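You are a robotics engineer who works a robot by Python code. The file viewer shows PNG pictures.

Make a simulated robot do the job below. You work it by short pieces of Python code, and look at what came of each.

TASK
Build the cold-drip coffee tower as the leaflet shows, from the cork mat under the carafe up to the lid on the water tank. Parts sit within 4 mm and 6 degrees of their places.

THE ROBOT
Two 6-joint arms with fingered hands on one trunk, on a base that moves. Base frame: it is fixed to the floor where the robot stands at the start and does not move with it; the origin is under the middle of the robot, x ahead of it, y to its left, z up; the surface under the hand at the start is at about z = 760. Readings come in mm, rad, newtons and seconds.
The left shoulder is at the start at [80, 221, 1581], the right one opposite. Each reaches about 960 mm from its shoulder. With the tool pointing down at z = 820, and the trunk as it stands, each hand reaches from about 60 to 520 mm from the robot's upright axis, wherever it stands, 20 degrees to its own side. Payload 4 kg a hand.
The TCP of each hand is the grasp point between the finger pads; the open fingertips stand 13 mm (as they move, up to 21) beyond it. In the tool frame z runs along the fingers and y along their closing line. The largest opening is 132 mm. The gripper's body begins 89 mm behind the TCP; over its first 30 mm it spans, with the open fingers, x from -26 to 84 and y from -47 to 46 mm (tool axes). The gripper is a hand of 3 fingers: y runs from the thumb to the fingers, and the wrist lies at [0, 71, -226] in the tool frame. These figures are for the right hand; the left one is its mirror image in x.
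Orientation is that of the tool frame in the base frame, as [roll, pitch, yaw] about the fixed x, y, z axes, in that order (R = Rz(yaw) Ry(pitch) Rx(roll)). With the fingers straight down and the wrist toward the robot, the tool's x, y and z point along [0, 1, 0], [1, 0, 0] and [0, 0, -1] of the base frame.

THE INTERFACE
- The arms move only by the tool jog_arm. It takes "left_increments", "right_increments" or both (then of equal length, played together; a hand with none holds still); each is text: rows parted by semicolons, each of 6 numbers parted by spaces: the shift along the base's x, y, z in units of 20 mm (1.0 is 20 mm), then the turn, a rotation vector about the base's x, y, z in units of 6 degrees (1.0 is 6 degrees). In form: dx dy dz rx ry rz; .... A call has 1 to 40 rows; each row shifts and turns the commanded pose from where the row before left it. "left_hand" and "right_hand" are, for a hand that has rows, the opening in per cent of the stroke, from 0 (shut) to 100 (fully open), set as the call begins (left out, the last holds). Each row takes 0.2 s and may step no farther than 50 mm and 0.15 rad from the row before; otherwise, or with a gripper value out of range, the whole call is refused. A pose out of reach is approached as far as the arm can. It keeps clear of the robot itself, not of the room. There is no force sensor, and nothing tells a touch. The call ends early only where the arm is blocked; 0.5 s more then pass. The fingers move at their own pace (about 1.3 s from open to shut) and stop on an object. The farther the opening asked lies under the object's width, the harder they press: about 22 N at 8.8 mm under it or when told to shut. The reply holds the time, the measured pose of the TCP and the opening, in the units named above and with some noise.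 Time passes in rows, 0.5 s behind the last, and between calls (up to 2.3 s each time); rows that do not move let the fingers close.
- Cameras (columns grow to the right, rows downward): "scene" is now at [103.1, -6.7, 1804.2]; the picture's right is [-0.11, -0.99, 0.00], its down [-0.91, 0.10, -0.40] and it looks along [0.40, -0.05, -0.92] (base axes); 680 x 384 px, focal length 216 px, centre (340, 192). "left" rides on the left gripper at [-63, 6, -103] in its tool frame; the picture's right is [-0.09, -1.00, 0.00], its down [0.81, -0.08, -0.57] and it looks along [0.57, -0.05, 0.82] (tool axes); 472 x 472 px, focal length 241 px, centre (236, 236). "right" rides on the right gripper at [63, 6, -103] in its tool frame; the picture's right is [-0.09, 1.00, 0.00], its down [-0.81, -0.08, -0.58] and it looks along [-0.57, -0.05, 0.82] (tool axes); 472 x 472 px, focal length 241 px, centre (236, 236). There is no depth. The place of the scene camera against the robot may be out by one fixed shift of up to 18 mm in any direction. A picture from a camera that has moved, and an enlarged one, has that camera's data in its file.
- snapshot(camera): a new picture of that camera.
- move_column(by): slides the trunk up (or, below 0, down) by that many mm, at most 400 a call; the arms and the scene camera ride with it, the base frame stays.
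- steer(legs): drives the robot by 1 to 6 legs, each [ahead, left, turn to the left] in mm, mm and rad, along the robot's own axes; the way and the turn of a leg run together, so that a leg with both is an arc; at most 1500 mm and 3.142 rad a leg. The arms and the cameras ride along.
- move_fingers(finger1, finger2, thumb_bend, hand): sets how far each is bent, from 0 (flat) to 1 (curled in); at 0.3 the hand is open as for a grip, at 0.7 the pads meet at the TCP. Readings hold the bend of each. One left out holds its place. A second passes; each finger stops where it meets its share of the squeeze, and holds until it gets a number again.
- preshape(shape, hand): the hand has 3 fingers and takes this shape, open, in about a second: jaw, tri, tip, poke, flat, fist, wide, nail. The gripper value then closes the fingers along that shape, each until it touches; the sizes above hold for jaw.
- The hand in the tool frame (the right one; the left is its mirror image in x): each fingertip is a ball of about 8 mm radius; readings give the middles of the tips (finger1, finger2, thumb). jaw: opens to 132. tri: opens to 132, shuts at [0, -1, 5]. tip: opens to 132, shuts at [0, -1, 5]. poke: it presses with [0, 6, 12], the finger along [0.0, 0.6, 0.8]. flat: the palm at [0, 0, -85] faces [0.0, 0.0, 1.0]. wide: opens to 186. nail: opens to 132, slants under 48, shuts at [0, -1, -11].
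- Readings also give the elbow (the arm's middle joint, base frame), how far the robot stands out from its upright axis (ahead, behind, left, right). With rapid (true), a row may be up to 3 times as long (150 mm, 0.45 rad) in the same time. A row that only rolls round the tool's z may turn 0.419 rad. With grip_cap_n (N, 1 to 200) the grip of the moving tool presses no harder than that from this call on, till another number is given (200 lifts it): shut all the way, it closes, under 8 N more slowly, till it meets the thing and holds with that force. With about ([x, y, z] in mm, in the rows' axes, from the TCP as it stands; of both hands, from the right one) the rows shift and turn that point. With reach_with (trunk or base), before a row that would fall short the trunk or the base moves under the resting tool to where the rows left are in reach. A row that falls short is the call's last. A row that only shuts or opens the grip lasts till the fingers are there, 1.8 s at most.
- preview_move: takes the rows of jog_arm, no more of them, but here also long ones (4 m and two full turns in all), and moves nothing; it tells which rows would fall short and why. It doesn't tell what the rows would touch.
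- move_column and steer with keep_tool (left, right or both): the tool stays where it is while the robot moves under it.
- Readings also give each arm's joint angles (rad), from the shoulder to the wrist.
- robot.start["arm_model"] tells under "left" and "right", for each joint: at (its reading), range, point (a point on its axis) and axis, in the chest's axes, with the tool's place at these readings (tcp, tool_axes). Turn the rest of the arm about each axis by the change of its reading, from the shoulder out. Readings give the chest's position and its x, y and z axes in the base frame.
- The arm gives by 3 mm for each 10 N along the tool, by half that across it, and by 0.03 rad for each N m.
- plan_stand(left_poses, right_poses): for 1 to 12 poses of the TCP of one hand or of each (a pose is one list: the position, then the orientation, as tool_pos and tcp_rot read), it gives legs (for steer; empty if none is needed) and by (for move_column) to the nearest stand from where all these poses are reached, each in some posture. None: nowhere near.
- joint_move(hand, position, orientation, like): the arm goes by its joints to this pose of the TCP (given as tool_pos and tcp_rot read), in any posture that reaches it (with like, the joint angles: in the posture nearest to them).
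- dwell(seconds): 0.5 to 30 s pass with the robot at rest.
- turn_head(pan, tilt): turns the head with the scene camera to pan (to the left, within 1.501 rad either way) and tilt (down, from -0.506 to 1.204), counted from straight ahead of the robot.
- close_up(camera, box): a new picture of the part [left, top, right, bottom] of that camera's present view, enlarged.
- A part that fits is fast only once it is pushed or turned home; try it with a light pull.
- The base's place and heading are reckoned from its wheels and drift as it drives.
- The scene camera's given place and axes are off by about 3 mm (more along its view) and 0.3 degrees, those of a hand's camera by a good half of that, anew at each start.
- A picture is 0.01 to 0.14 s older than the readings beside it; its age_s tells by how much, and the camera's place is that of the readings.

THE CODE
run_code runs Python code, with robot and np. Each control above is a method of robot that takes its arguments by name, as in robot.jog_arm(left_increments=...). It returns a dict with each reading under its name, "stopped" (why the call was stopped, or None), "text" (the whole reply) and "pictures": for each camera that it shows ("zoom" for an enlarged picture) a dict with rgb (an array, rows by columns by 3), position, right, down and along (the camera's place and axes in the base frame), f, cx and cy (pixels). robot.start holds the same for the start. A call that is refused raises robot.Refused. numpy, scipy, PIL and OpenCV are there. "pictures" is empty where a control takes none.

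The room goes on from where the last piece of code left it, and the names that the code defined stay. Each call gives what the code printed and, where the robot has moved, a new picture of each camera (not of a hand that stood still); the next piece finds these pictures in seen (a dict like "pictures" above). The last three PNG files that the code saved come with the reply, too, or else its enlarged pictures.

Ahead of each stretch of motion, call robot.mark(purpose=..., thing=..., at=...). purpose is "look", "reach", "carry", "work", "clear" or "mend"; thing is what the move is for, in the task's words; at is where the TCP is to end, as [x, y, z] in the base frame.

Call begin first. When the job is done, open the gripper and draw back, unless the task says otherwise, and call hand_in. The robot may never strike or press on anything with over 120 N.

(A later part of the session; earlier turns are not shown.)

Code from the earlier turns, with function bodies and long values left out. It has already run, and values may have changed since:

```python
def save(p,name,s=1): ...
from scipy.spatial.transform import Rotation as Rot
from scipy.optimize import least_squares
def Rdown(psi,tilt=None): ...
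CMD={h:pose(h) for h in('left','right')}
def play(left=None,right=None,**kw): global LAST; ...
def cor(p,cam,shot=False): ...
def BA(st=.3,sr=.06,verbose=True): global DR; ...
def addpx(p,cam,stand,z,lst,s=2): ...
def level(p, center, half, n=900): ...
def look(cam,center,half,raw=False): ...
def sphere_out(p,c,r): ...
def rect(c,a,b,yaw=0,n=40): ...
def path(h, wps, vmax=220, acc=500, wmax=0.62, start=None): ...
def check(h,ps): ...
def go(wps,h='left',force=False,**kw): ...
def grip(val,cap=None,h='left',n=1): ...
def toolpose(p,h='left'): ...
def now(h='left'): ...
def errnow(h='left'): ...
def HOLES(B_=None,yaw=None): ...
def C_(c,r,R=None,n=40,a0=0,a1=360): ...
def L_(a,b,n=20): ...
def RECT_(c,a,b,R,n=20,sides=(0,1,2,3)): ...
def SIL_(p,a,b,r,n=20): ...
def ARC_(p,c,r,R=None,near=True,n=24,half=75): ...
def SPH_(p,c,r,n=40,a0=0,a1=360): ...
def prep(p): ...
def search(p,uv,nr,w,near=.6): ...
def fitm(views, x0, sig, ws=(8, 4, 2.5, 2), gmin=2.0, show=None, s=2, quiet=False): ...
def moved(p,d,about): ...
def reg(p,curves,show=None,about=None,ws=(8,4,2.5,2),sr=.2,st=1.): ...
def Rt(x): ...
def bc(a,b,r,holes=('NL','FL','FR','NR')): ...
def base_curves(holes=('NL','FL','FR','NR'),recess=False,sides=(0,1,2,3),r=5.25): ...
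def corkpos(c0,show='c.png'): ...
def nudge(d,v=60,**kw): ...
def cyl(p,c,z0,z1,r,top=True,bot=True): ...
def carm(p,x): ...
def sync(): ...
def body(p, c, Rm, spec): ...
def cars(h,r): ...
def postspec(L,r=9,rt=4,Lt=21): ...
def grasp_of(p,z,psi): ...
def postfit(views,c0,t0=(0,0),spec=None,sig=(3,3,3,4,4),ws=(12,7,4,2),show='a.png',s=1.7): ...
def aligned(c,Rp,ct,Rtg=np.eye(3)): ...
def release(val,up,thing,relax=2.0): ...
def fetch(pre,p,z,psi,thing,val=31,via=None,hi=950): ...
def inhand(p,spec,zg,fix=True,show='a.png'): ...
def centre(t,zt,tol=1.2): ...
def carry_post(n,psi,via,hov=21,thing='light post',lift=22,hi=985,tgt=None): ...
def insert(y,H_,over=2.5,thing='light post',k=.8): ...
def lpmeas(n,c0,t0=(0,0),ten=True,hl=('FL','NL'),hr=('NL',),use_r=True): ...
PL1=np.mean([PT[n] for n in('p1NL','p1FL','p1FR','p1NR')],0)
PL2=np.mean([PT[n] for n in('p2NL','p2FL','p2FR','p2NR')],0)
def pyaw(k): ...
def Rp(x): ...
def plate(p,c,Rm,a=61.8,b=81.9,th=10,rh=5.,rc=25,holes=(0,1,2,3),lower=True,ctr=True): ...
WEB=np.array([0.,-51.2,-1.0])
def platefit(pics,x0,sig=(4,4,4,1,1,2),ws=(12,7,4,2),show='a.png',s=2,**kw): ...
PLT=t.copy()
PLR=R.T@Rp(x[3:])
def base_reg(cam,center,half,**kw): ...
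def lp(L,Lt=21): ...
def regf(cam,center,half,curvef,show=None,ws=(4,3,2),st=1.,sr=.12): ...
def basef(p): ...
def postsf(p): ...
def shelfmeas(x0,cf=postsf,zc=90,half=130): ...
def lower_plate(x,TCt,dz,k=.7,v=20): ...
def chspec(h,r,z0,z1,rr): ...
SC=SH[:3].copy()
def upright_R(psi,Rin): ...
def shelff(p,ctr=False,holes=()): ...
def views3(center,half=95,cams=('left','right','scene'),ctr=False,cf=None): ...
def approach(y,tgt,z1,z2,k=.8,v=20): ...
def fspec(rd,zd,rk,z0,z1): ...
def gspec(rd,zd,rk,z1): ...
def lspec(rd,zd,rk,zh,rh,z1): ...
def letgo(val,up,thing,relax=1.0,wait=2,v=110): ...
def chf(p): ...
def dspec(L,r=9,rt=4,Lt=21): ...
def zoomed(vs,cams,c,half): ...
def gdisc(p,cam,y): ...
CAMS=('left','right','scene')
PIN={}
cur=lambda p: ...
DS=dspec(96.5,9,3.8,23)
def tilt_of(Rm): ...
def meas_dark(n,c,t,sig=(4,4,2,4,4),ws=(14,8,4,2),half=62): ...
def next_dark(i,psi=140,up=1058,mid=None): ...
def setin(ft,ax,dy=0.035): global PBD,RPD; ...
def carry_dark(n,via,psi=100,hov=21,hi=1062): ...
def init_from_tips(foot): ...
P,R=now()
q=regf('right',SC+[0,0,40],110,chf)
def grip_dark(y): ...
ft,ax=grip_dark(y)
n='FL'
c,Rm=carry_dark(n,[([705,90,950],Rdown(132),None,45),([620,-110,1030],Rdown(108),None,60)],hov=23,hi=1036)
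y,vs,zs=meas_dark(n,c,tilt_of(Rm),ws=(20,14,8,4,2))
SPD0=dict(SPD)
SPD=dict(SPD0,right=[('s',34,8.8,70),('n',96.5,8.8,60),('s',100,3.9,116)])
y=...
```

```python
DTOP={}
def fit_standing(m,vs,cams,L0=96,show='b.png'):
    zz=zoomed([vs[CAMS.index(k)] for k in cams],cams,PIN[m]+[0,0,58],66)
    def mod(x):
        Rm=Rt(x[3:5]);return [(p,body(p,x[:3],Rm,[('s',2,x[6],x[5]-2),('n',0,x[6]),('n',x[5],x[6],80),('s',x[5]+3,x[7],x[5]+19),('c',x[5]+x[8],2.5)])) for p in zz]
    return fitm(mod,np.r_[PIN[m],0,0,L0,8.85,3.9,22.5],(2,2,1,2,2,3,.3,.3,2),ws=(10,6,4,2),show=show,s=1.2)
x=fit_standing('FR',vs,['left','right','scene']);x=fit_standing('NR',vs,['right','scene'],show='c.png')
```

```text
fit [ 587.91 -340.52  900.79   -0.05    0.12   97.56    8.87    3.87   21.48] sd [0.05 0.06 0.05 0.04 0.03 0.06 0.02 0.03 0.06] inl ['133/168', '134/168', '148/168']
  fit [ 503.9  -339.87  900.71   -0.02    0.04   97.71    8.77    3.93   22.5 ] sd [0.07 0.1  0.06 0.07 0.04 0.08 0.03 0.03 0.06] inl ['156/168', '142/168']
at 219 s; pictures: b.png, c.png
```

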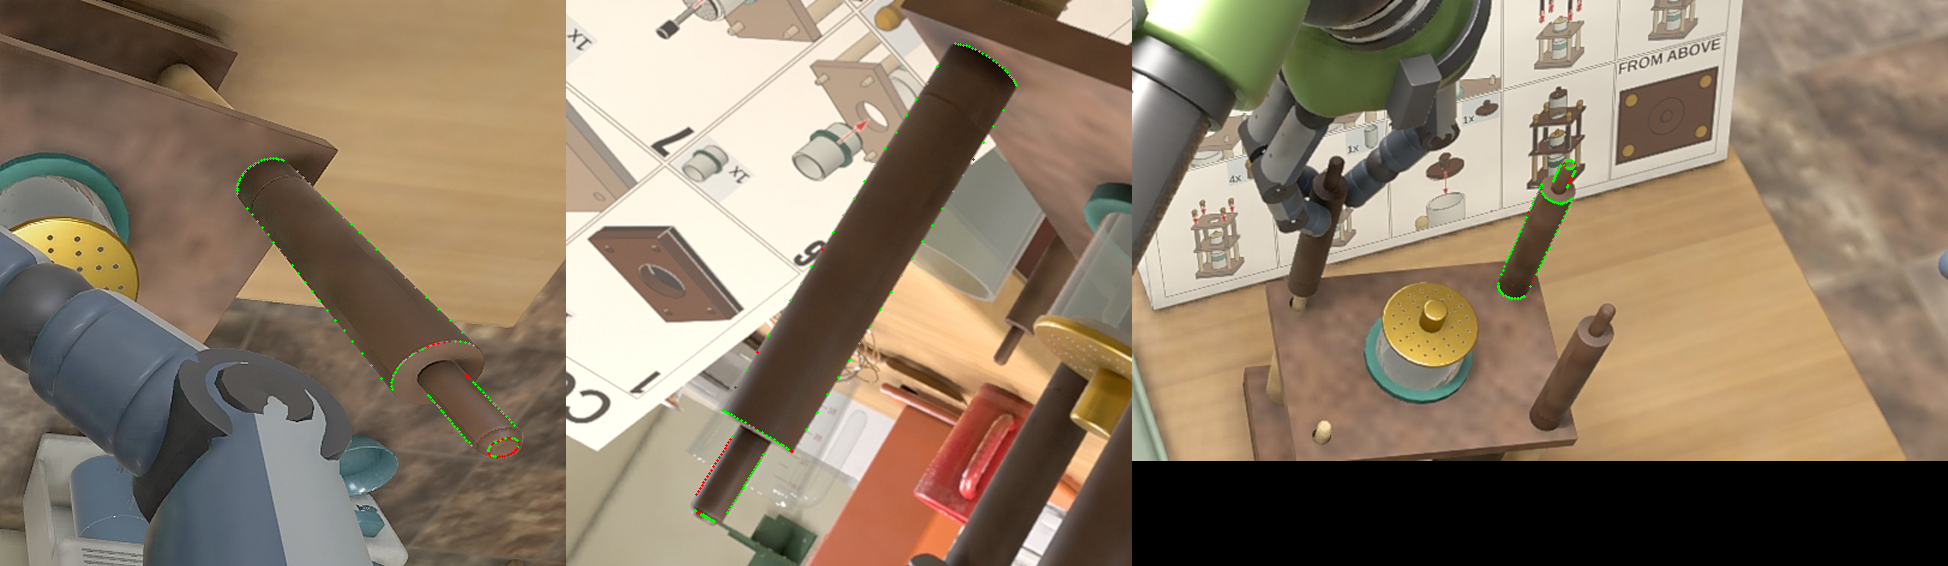

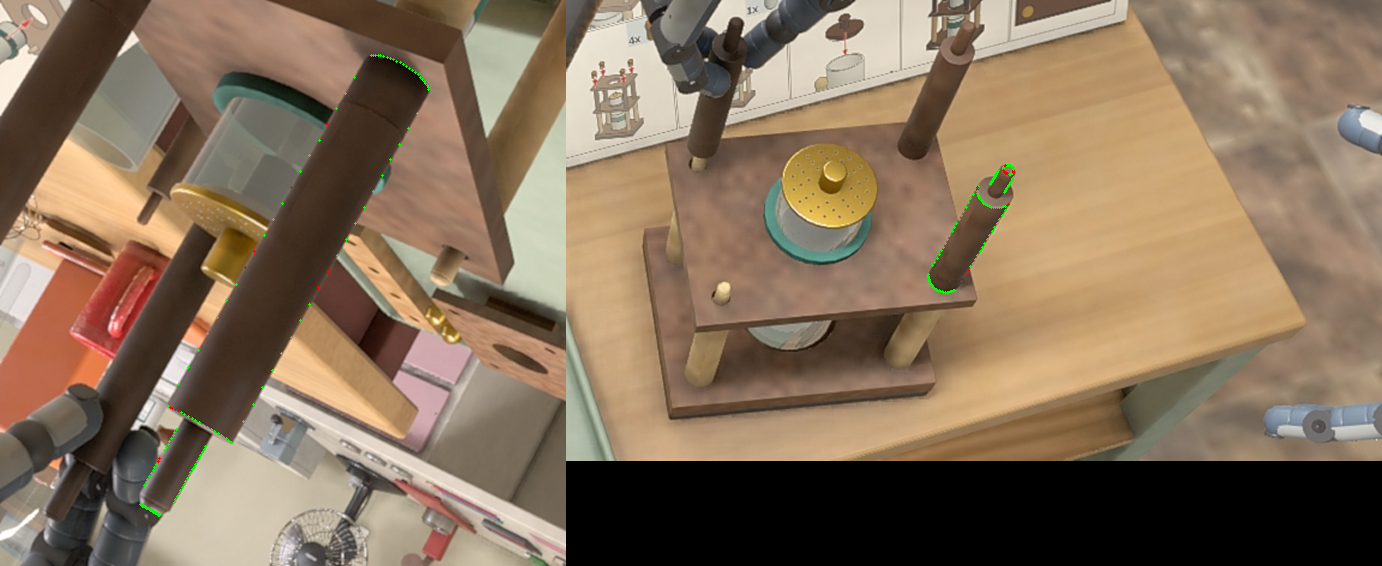

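```python
DPOS={'FR':np.array([587.91,-340.52,900.75]),'NR':np.array([503.9,-339.87,900.75])}
SPD0=dict(left=[('n',97.6,8.85,100),('s',2,8.85,60),('n',0,8.85),('s',101,3.9,117)],right=[('s',2,8.8,68),('n',0,8.85),('n',97.6,8.8,60)],scene=[('s',2,8.85,60),('n',0,8.85)])
SPD=dict(SPD0,right=[('s',36,8.8,70),('n',97.6,8.8,60),('s',101,3.9,116)]);DS=dspec(97.6,8.9,3.9,22)
y=fitm(lambda y:[(p,body(p,y[:3],Rt(y[3:5]),SPD[k])) for p,k in zip(zs,CAMS)],y-[0,0,1,0,0],(4,4,2,4,4),ws=(10,6,4,2),show='b.png',s=1.2);print(y[:3]-PIN[n])
robot.mark(purpose='carry',thing='dark post',at=(CMD['left'][0]+PIN[n]-y[:3]).tolist())
approach(y,PIN[n],19,15.5,k=.8)
y,vs,zs=meas_dark(n,PIN[n]+[0,0,16],[0,0])
```

```text
fit [ 588.71 -215.71  926.04    1.35   -1.21] sd [0.07 0.05 0.05 0.04 0.05] inl ['98/128', '63/104', '62/64']
[-1.44  0.99 25.34]
rows 4 margin 0.53 at 0 reach 592 step [3.48 0.01]
left t 220.5 pos [ 594.9 -218.7 1003.7] err [ 0.16 -0.46  2.16] rot err deg [0.11 0.41 0.01] w 10.0 chest z 1451.6 stopped None
now [ 595.21 -218.91 1002.39] err [ 0.46 -0.67  0.84] rot [ 0.17  0.46 -0.02]
  fit [-0.89 -0.03  0.55 -0.04  0.11 -0.02] sd [0.37 0.41 0.38 0.1  0.11 0.08] inl ['109/168']
   left shift at target [-1.27 -0.12  0.81]
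  fit [-1.4  -0.76  1.38 -0.06 -0.01  0.  ] sd [0.44 0.45 0.47 0.05 0.06 0.07] inl ['182/228']
   right shift at target [-1.4  -0.85  1.08]
  fit [-1.78  0.49  1.67 -0.06  0.02  0.08] sd [0.79 0.84 0.72 0.06 0.06 0.06] inl ['201/228']
   scene shift at target [-1.71  0.27  1.77]
  fit [ 590.74 -214.94  915.89    0.6     0.82] sd [0.07 0.05 0.06 0.04 0.06] inl ['103/128', '75/104', '46/64']
bottom - pin [ 0.59  1.76 15.19] tilt [0.6  0.82]
at 221 s; pictures: scene, left, b.png, a.png
```

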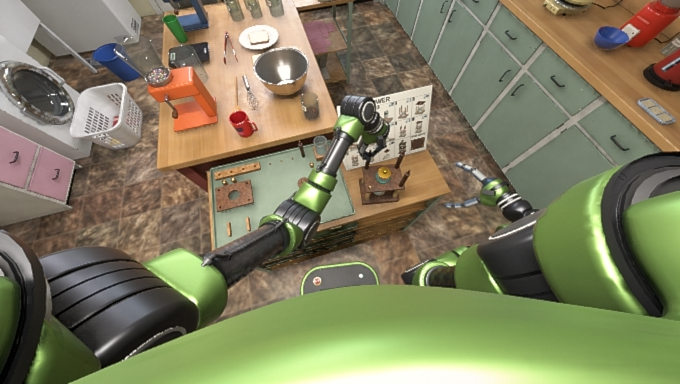

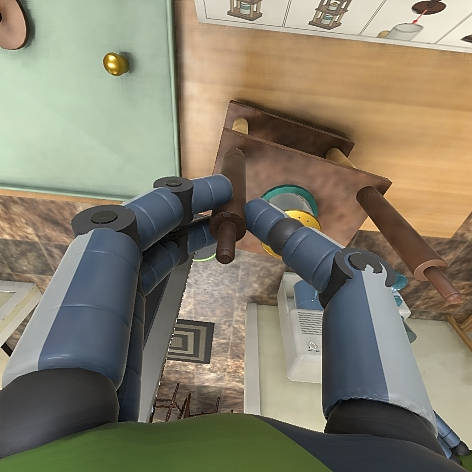

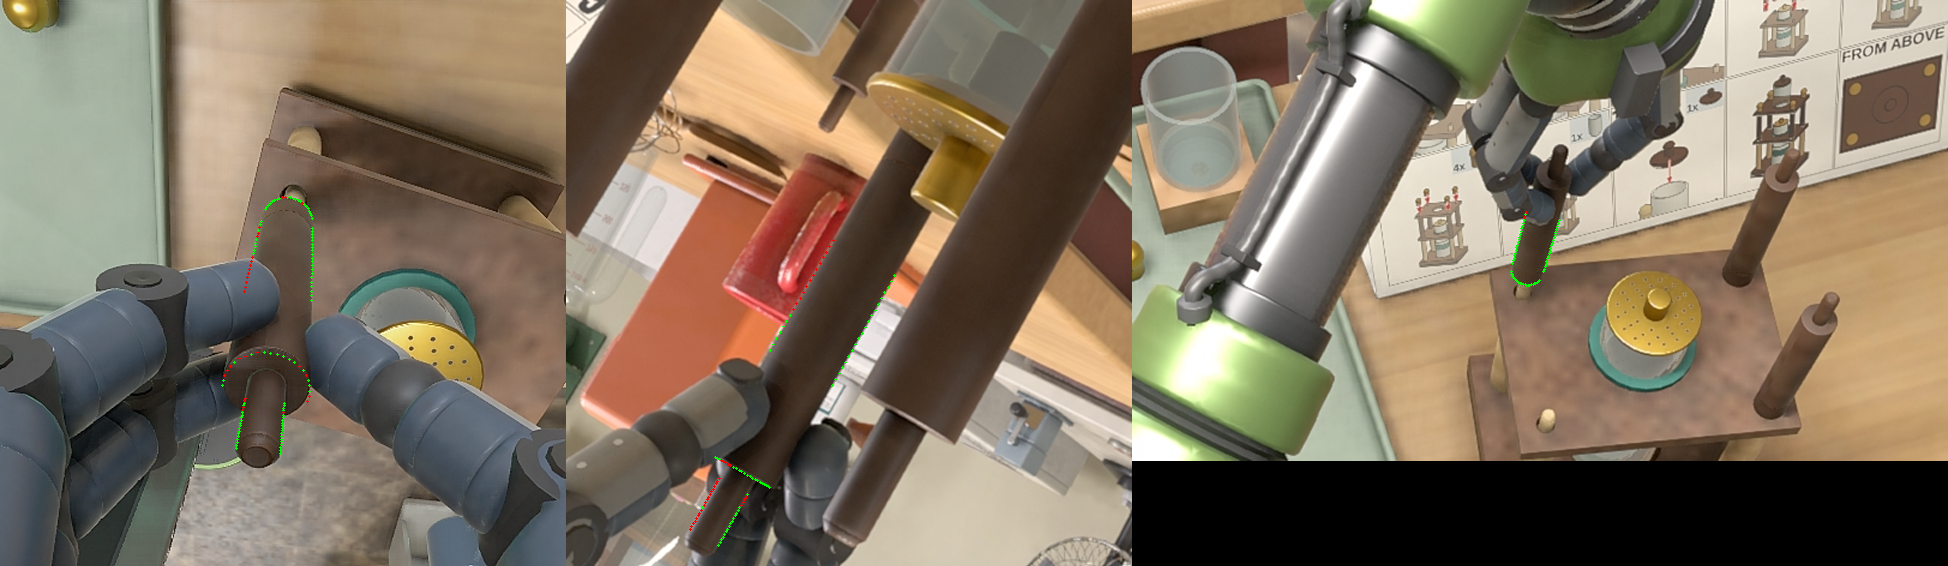

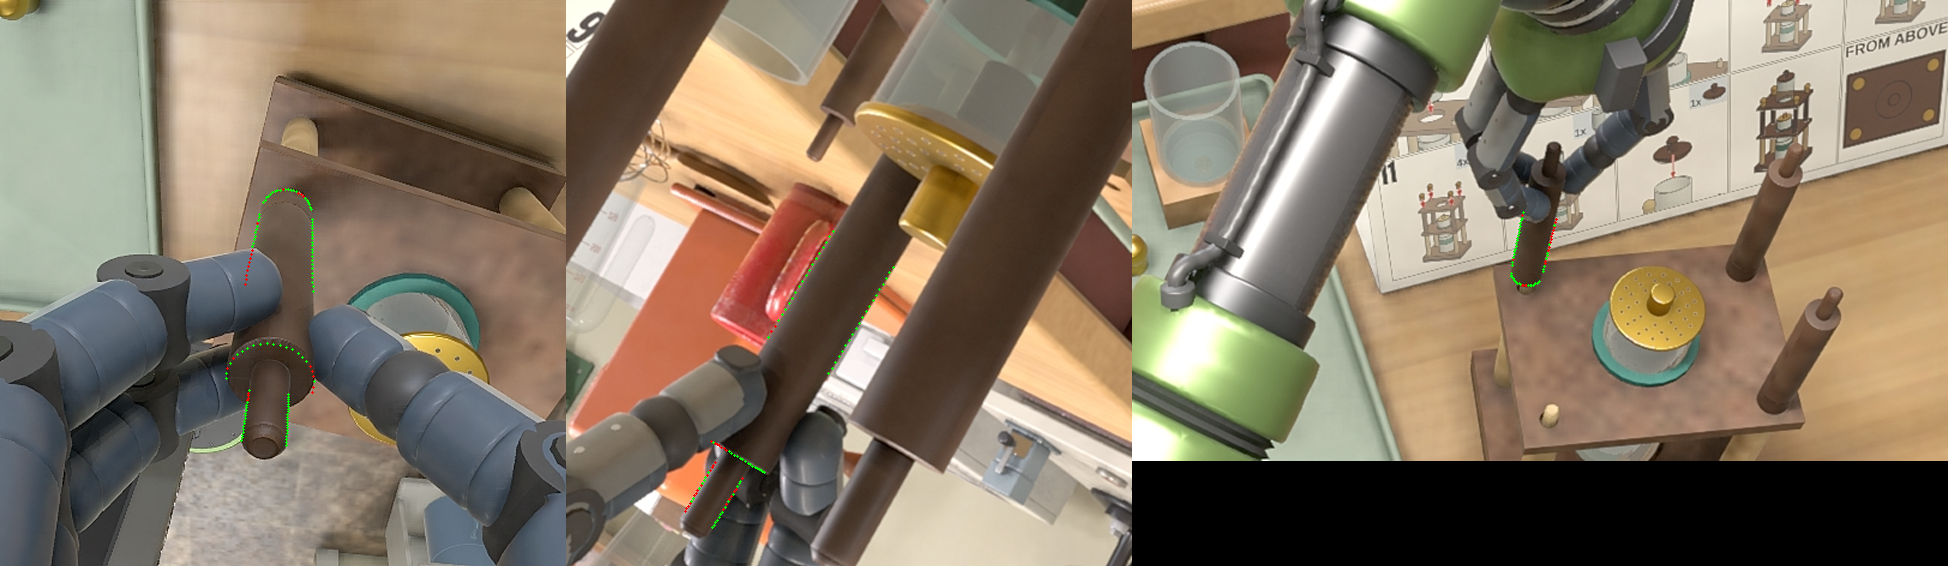

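```python
def insert2(y,H_,over=1.5,thing='dark post',k=.85):
    P0,R0_=CMD['left'];d=(H_-y[:3]);l=np.r_[d[:2]*k,0]
    robot.mark(purpose='work',thing=thing,at=(P0+d).tolist())
    r=go([(P0+l+[0,0,-0.5],None,6),(P0+l+[0,0,-6],None,16),(P0+l+[0,0,d[2]-over],None,28)]);return errnow()
insert2(y,PIN[n])
y,vs,zs=meas_dark(n,PIN[n],[0,0])
```

```text
rows 6 margin 0.55 at 0 reach 598 step [4.88 0.  ]
left t 222.3 pos [ 594.7 -220.4  988.9] err [ 0.46 -0.66  4.05] rot err deg [0.02 0.28 0.19] w 9.4 chest z 1452.7 stopped None
now [ 595.84 -219.74  988.33] err [ 1.59 -0.    3.48] rot [0.12 0.22 0.02]
  fit [-2.17 -0.83  0.25 -0.04  0.15  0.04] sd [0.33 0.4  0.37 0.1  0.1  0.08] inl ['109/168']
   left shift at target [-2.56 -1.01  0.58]
  fit [-1.57 -0.84  1.28 -0.06 -0.05  0.01] sd [0.44 0.44 0.46 0.05 0.06 0.07] inl ['179/228']
   right shift at target [-1.56 -0.9   1.09]
  fit [-1.84  0.54  1.75 -0.06  0.03  0.09] sd [0.79 0.84 0.72 0.06 0.06 0.06] inl ['202/228']
   scene shift at target [-1.86  0.37  1.79]
  fit [ 589.8  -216.26  901.59    0.74    1.  ] sd [0.06 0.06 0.06 0.04 0.05] inl ['95/128', '73/104', '42/64']
bottom - pin [-0.35  0.44  0.89] tilt [0.74 1.  ]
at 222 s; pictures: scene, left, a.png
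```

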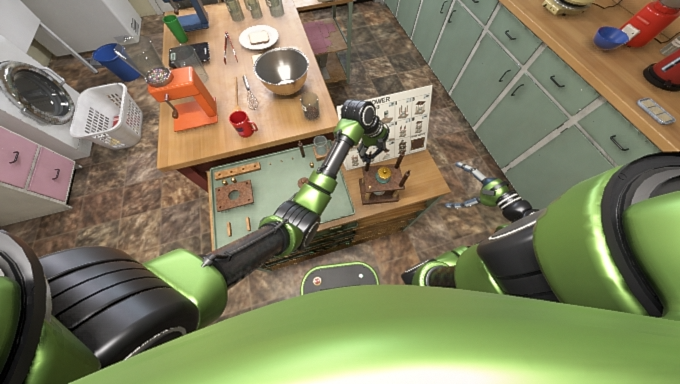

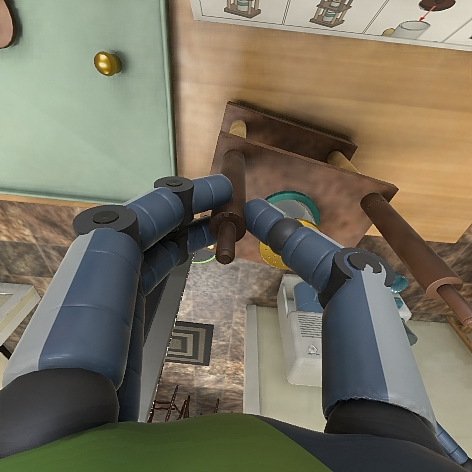

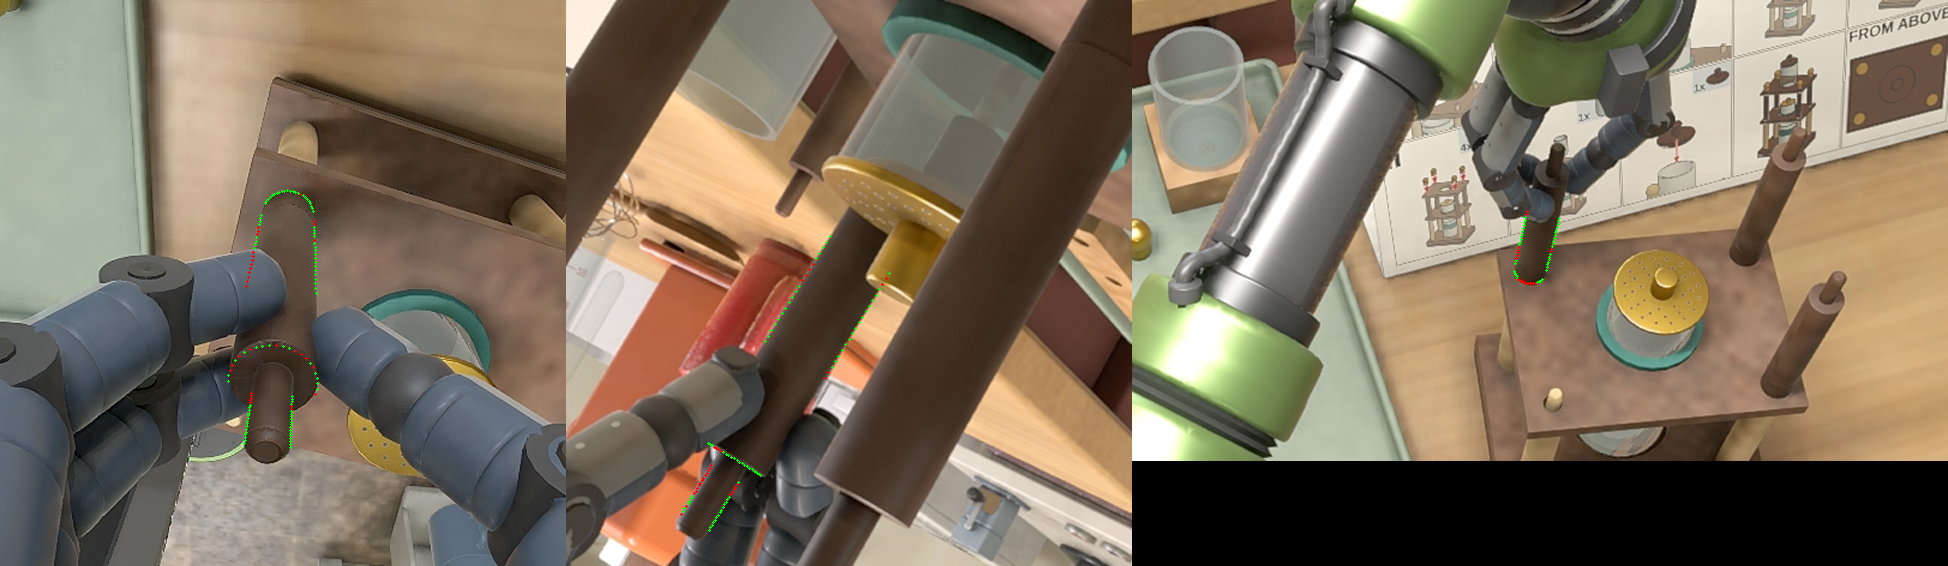

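```python
y,t=next_dark(3,up=1056,mid=[([606,-150,1056],None,None,40)])
vs=views3(SC+[0,0,20],110,('right','scene'),cf=chf);vs=[None]+vs
x=fit_standing('FL',vs,['right','scene'],L0=97.6)
```

```text
left t 223.3 pos [ 594.9 -220.5  987. ] err [ 0.66 -0.76  0.65] rot err deg [0.1  0.47 0.07] w 36.4 chest z 1451.0 stopped None
rows 17 margin 0.35 at 4 reach 694 step [42.62  0.12]
left t 227.2 pos [777.6  53.5 855. ] err [-0.3   0.43  0.5 ] rot err deg [-0.18  0.5  -0.12] w 39.9 chest z 1452.0 stopped None
now [778.05  53.47 854.79] err [0.15 0.4  0.29] rot [-0.12  0.44 -0.17]
  fit [776.27  54.24 767.05  -0.14   0.08] sd [0.07 0.08 0.26 0.06 0.05] inl ['126/144']
in tool [0.55 1.86 1.06]
  fit [-1.34 -0.6   1.41 -0.06  0.   -0.  ] sd [0.45 0.46 0.47 0.05 0.06 0.07] inl ['176/228']
   right shift at target [-1.32 -0.7   1.08]
  fit [-1.64  0.46  1.62 -0.05  0.02  0.07] sd [0.79 0.84 0.71 0.06 0.06 0.06] inl ['211/228']
   scene shift at target [-1.68  0.27  1.66]
  fit [ 589.86 -216.32  900.54   -0.07   -0.1    97.86    8.96    3.96   22.34] sd [0.11 0.12 0.12 0.07 0.07 0.14 0.04 0.04 0.08] inl ['116/168', '151/168']
at 227 s; pictures: scene, left, a.png, b.png
```

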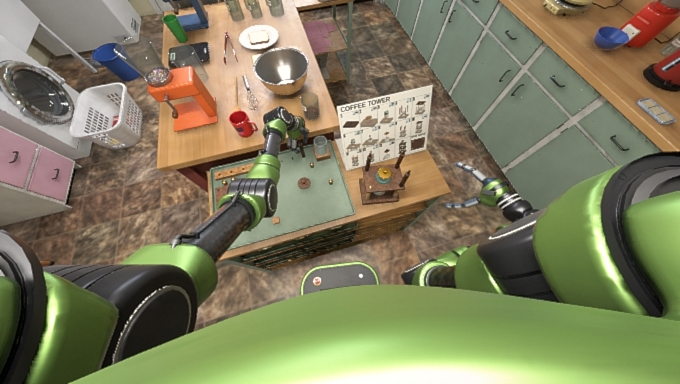

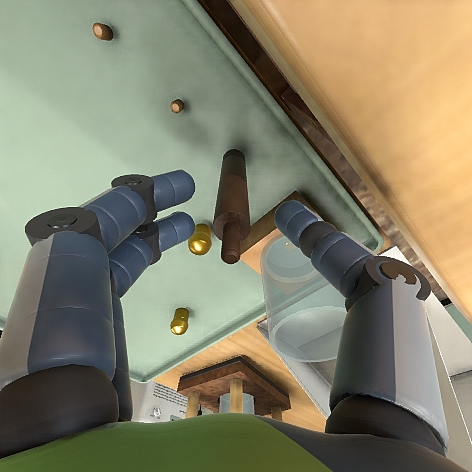

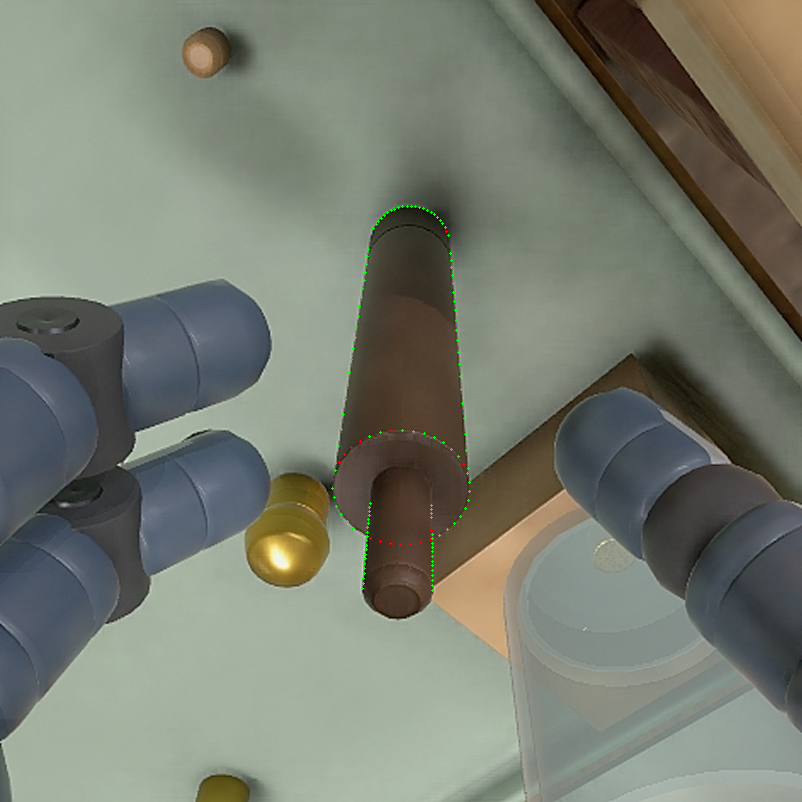

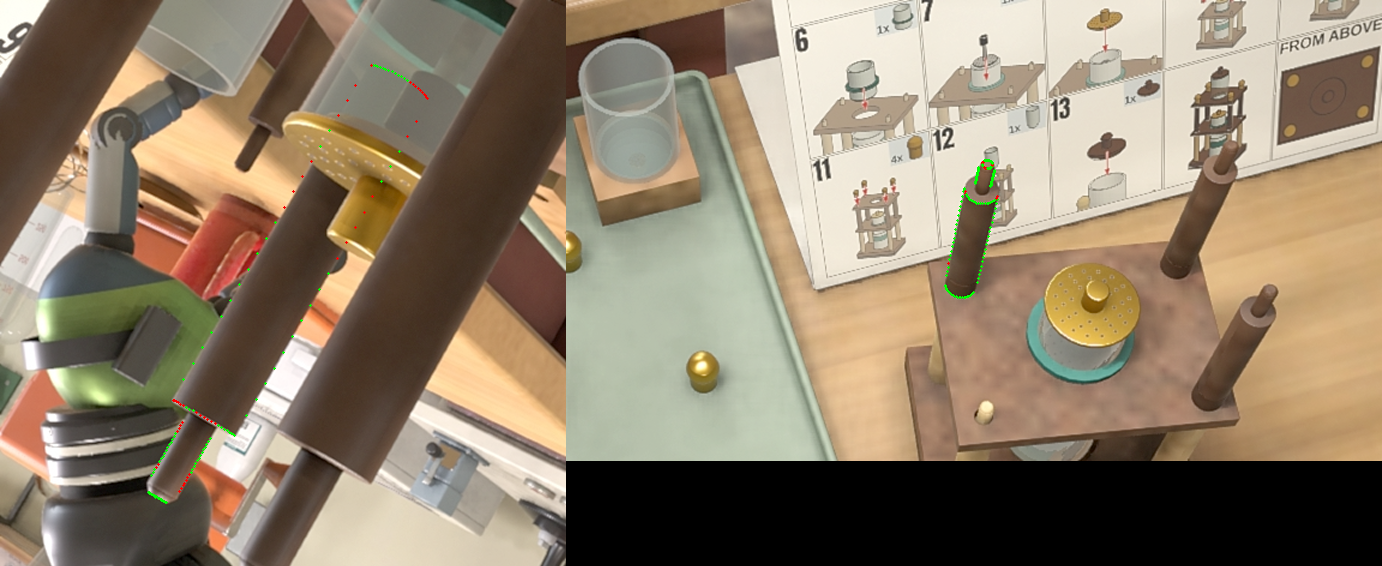

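```python
DPOS['FL']=np.array([589.86,-216.32,900.7])
lT0=look('left',[770,-40,840],70);lK2=look('left',[705,15,780],40);lK3=look('left',[612,-70,780],40)
SPD=SPD0
ft,ax=grip_dark(y);setin(ft,ax,dy=max(0.045-ax[1],0.005))
n='NL'
c,Rm=carry_dark(n,[([715,45,960],Rdown(132),None,40),([535,-110,1030],Rdown(106),None,60)],hov=22,hi=1036)
y,vs,zs=meas_dark(n,c,tilt_of(Rm),ws=(20,14,8,4,2))
```

```text
left t 229.2 pos [777.4  53.7 854.9] err [-0.5   0.63  0.4 ] rot err deg [-0.18  0.5  -0.12] w 8.2 chest z 1452.0 stopped None
tips [[-12.1, 12.0, 4.0], [12.0, 14.7, 4.9], [0.5, -9.7, 2.5]] [0.68, 0.66, 0.69]
now [777.85  53.72 854.67] err [-0.05  0.65  0.17] rot [-0.09  0.44 -0.17]
  fit [776.81  54.09 768.01  -1.92  -2.33] sd [0.07 0.09 0.27 0.06 0.06] inl ['121/144']
tips c [0.79 5.75 4.  ] foot [-0.15  0.61 86.66] axis [ 0.01  0.06 -1.  ]
[-0.15  0.2  85.64] [ 0.01  0.06 -1.  ]
rows 16 margin 0.38 at 11 reach 691 step [41.87  0.1 ]
left t 233.0 pos [ 508.2 -221.4 1010.4] err [ 0.33 -0.11  2.24] rot err deg [-0.05  0.3   0.11] w 7.4 chest z 1451.3 stopped None
now [ 508.94 -222.76 1008.54] err [ 1.07 -1.48  0.38] rot [0.01 0.26 0.04]
  fit [-1.07  0.64  1.8  -0.05  0.13  0.09] sd [0.48 0.43 0.28 0.11 0.12 0.08] inl ['149/168']
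   left shift at target [-1.39  0.44  1.91]
  fit [-1.45 -0.85  1.39 -0.05 -0.01  0.01] sd [0.43 0.45 0.46 0.05 0.06 0.07] inl ['179/228']
   right shift at target [-1.51 -0.9   1.12]
  fit [-1.22  0.78  1.75 -0.07  0.06  0.07] sd [0.84 0.85 0.73 0.06 0.06 0.06] inl ['176/228']
   scene shift at target [-1.7   0.37  1.62]
  fit [ 505.73 -217.3   924.28   -0.3     0.24] sd [0.07 0.07 0.04 0.04 0.07] inl ['87/128', '55/88', '31/64']
bottom - pin [-0.76 -1.41 23.58] tilt [-0.3   0.24]
at 233 s; pictures: scene, left, c.png, a.png
```

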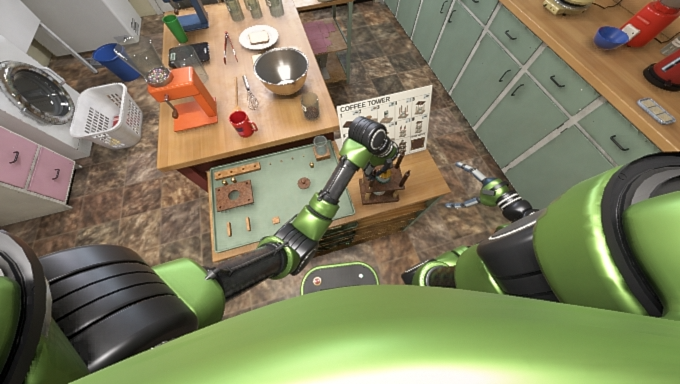

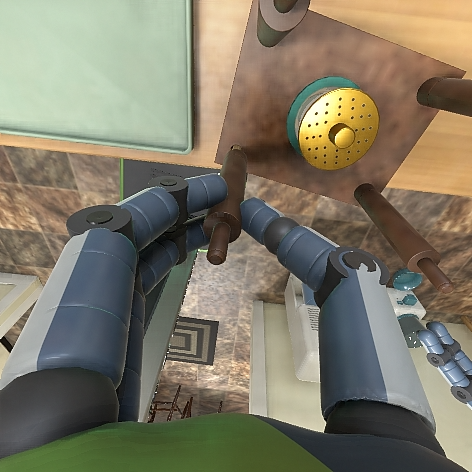

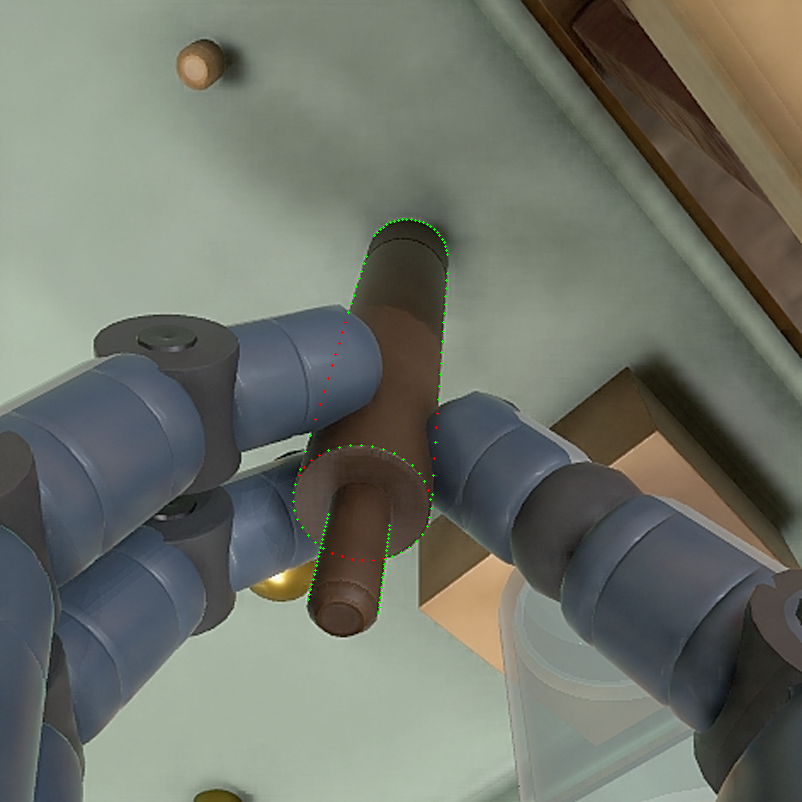

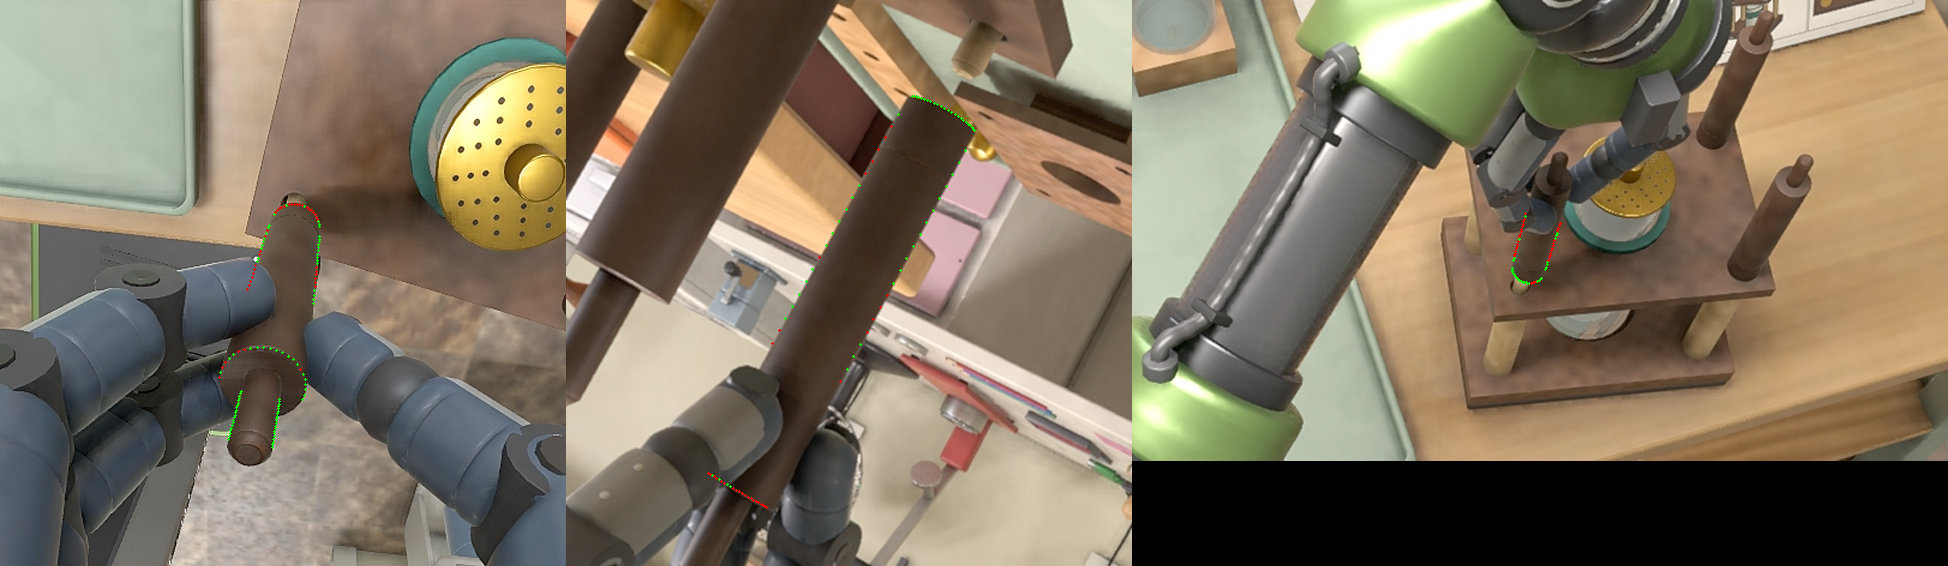

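```python
robot.mark(purpose='carry',thing='dark post',at=(CMD['left'][0]+PIN[n]-y[:3]).tolist())
approach(y,PIN[n],18,15.5,k=.7)
y,vs,zs=meas_dark(n,PIN[n]+[0,0,15.5],[0,0])
```

```text
rows 3 margin 0.43 at 0 reach 533 step [2.98 0.  ]
left t 234.0 pos [ 509.6 -222.7  999.8] err [ 1.56 -1.96 -0.26] rot err deg [0.25 0.47 0.1 ] w 7.4 chest z 1451.3 stopped None
now [ 510.97 -221.35 1000.09] err [ 2.92 -0.61  0.03] rot [0.2  0.54 0.01]
  fit [-1.48 -0.06  0.54 -0.05  0.15  0.09] sd [0.46 0.4  0.28 0.11 0.12 0.08] inl ['141/168']
   left shift at target [-1.85 -0.26  0.67]
  fit [-1.5  -0.95  1.48 -0.05 -0.01  0.01] sd [0.43 0.44 0.46 0.05 0.06 0.07] inl ['177/228']
   right shift at target [-1.55 -1.    1.19]
  fit [-1.14  0.73  1.7  -0.06  0.06  0.05] sd [0.84 0.85 0.74 0.06 0.06 0.06] inl ['170/228']
   scene shift at target [-1.73  0.27  1.54]
  fit [ 507.04 -215.97  914.72    0.13    0.46] sd [0.07 0.07 0.05 0.04 0.06] inl ['88/128', '37/88', '32/64']
bottom - pin [ 0.56 -0.08 14.02] tilt [0.13 0.46]
at 234 s; pictures: scene, left, a.png
```

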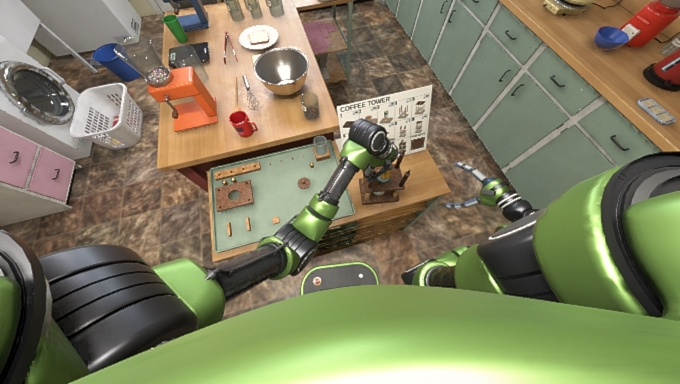

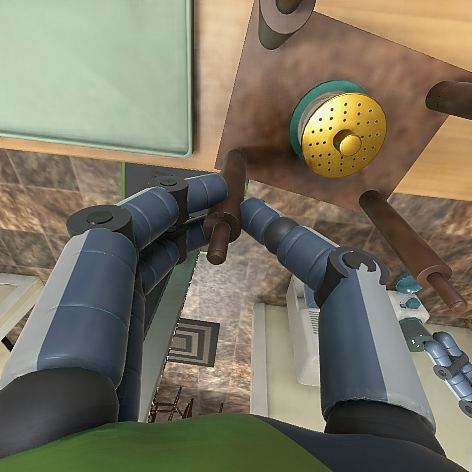

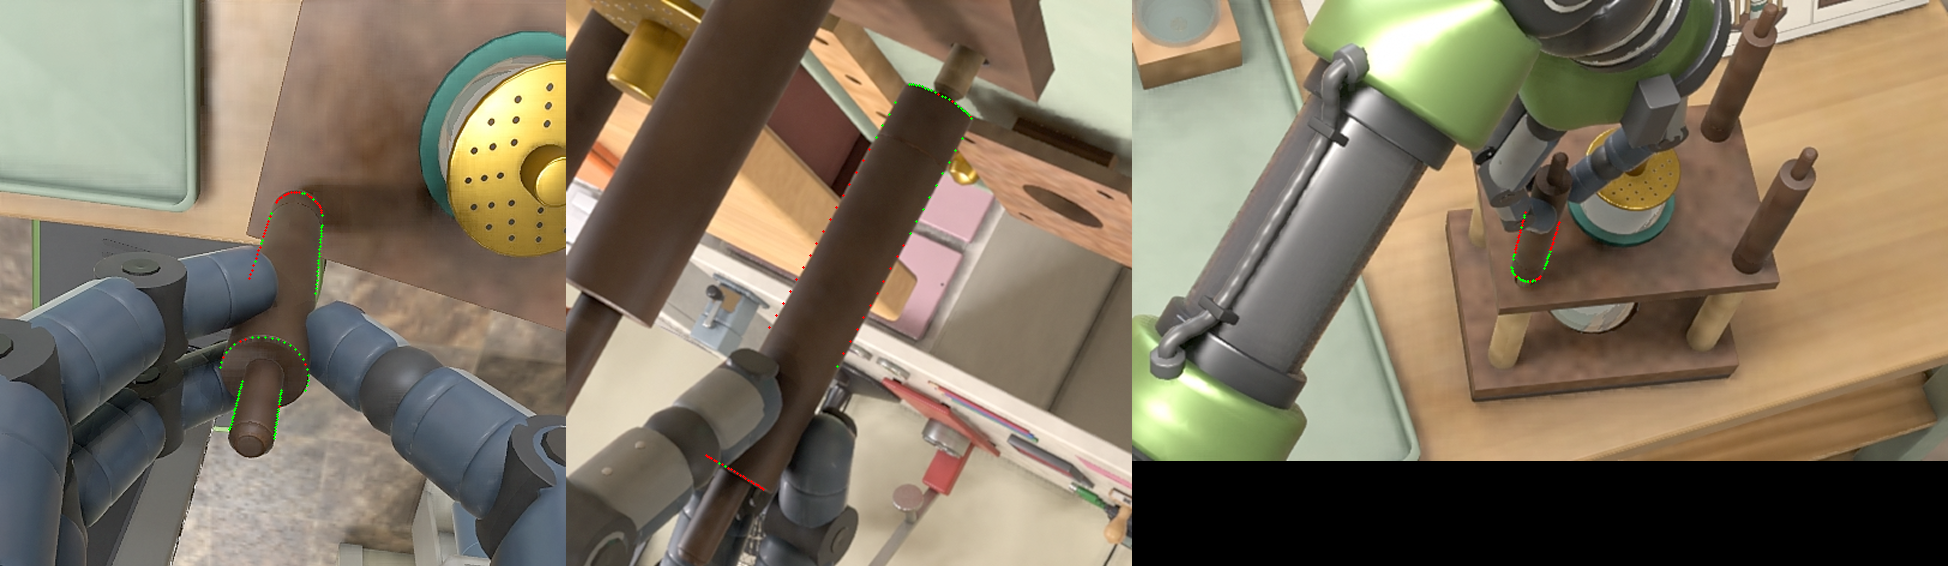

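```python
insert(y,PIN[n],over=1.5,thing='dark post',k=.6)
y,vs,zs=meas_dark(n,PIN[n],[0,0])
print(PL1,PL2,WEB,PLT,np.degrees(Rot.from_matrix(PLR).as_rotvec()))
```

```text
rows 4 margin 0.44 at 0 reach 539 step [5.13 0.  ]
left t 235.3 pos [ 507.6 -219.1  986.8] err [-0.11  1.59  2.26] rot err deg [0.15 0.34 0.16] w 8.6 chest z 1451.4 stopped None
now [ 508.7  -220.38  986.69] err [0.99 0.31 2.15] rot [0.13 0.25 0.1 ]
  fit [-1.89 -0.25 -0.23 -0.03  0.17 -0.05] sd [0.43 0.37 0.26 0.11 0.12 0.08] inl ['136/168']
   left shift at target [-2.46 -0.33 -0.12]
  fit [-1.54 -0.82  1.41 -0.03  0.03 -0.07] sd [0.44 0.46 0.47 0.05 0.06 0.07] inl ['175/228']
   right shift at target [-1.2  -1.05  1.14]
  fit [-0.92  0.64  1.57 -0.04  0.04 -0.02] sd [0.85 0.85 0.77 0.06 0.06 0.06] inl ['150/228']
   scene shift at target [-1.49 -0.    1.46]
  fit [ 505.78 -215.87  900.71   -0.42   -0.51] sd [0.06 0.06 0.03 0.04 0.06] inl ['102/128', '75/88', '42/64']
bottom - pin [-0.7   0.02  0.01] tilt [-0.42 -0.51]
[446.78 340.8  794.66] [589.36 365.64 794.66] [  0.  -51.2  -1. ] [ -1.   -50.54  -3.53] [ -0.28 179.18   0.81]
at 235 s; pictures: scene, left, a.png
```

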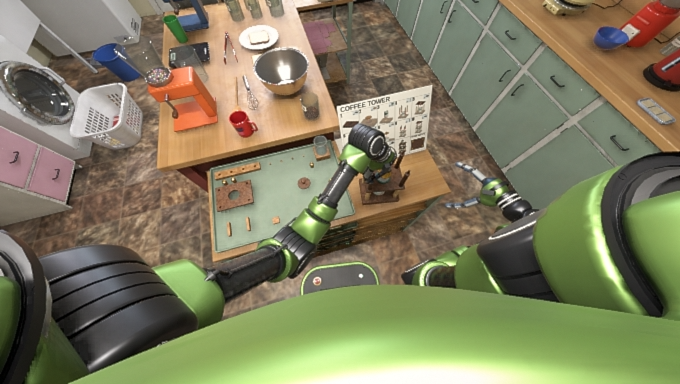

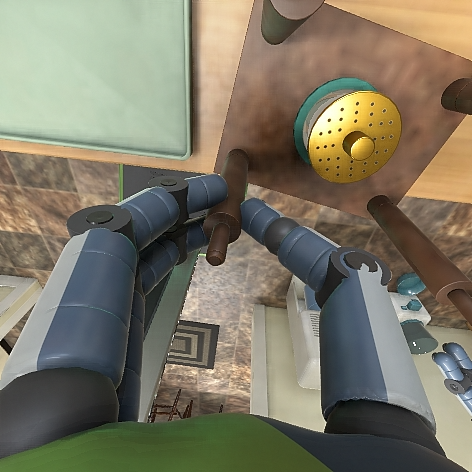

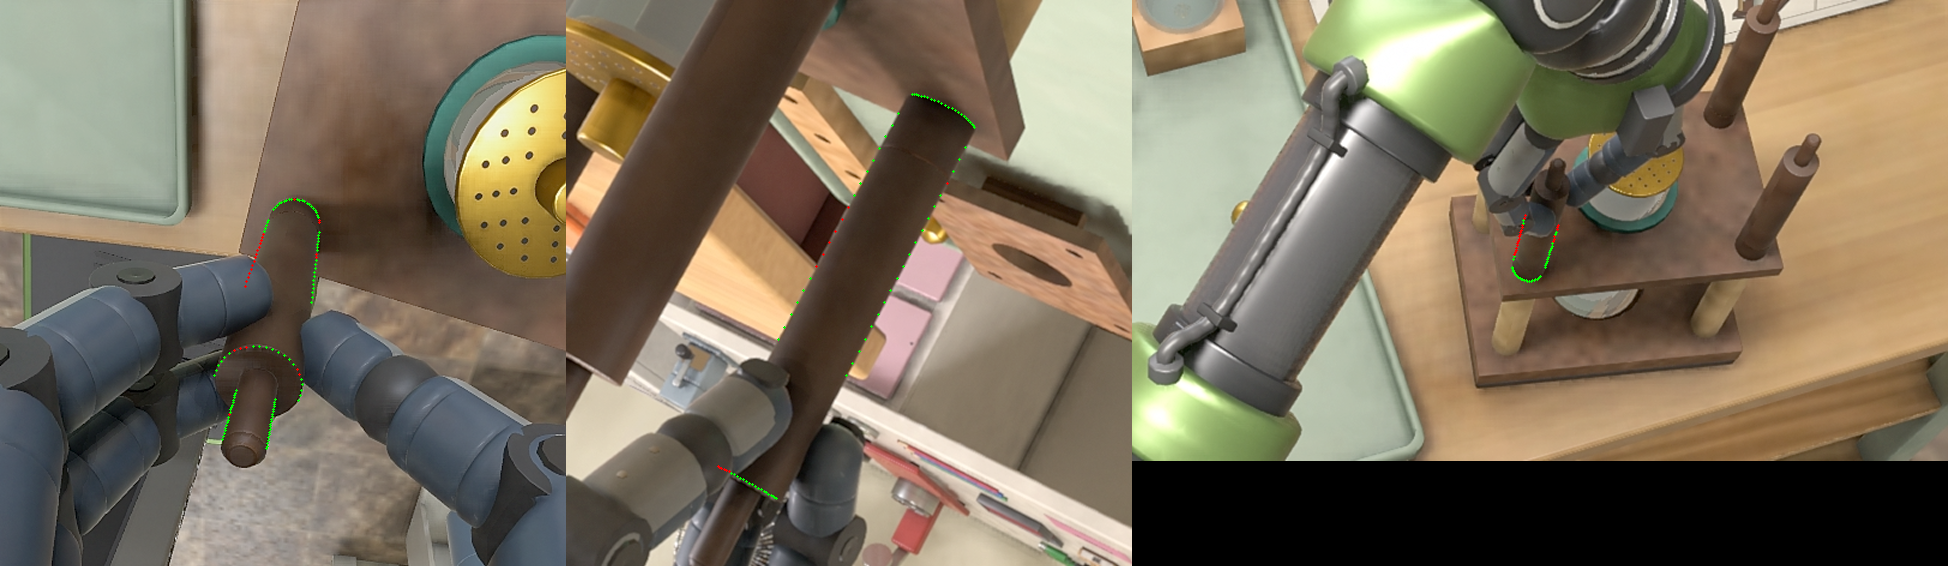

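```python
pic=look('scene',PL2,110);x=platefit([pic],np.r_[PL2,0,0,9.85],sig=(3,3,.5,.2,.2,2),ws=(6,4,2),show='b.png',s=1.6)
Rw=Rdown(90+x[5]);WEB=np.array([0,-51.2,-1.5]);G=np.r_[x[:2],PL2[2]]-Rw@WEB;print(G)
pre=release(31,70,'dark post',relax=1.5);P0=pre[-1][0];play(left=pre,left_hand=31)
wp=[(P0+[0,0,12],None,70),([P0[0],P0[1],1056],None,160,14),([P0[0]+8,-150,1058],None,None,40)]
ps=path('left',wp+[([560,250,900],Rw,None,90),(G+[0,-5,60],None,None,20),(G+[0,0,26],None,100)]);assert check('left',ps)
k=next(i for i,(p,_) in enumerate(ps) if p[1]>-130)
print(k,len(ps))
```

```text
fit [589.27 366.02 794.32   0.02   0.13   9.91] sd [0.2  0.2  0.41 0.1  0.1  0.06] inl ['315/316']
[580.46 416.46 793.16]
left t 236.2 pos [ 508.1 -219.2  986.9] err [0.39 1.49 0.86] rot err deg [0.23 0.58 0.22] w 27.3 chest z 1451.3 stopped None
rows 21 margin 0.12 at 15 reach 675 step [43.74  0.01]
5 21
at 236 s; pictures: scene, left, b.png
```

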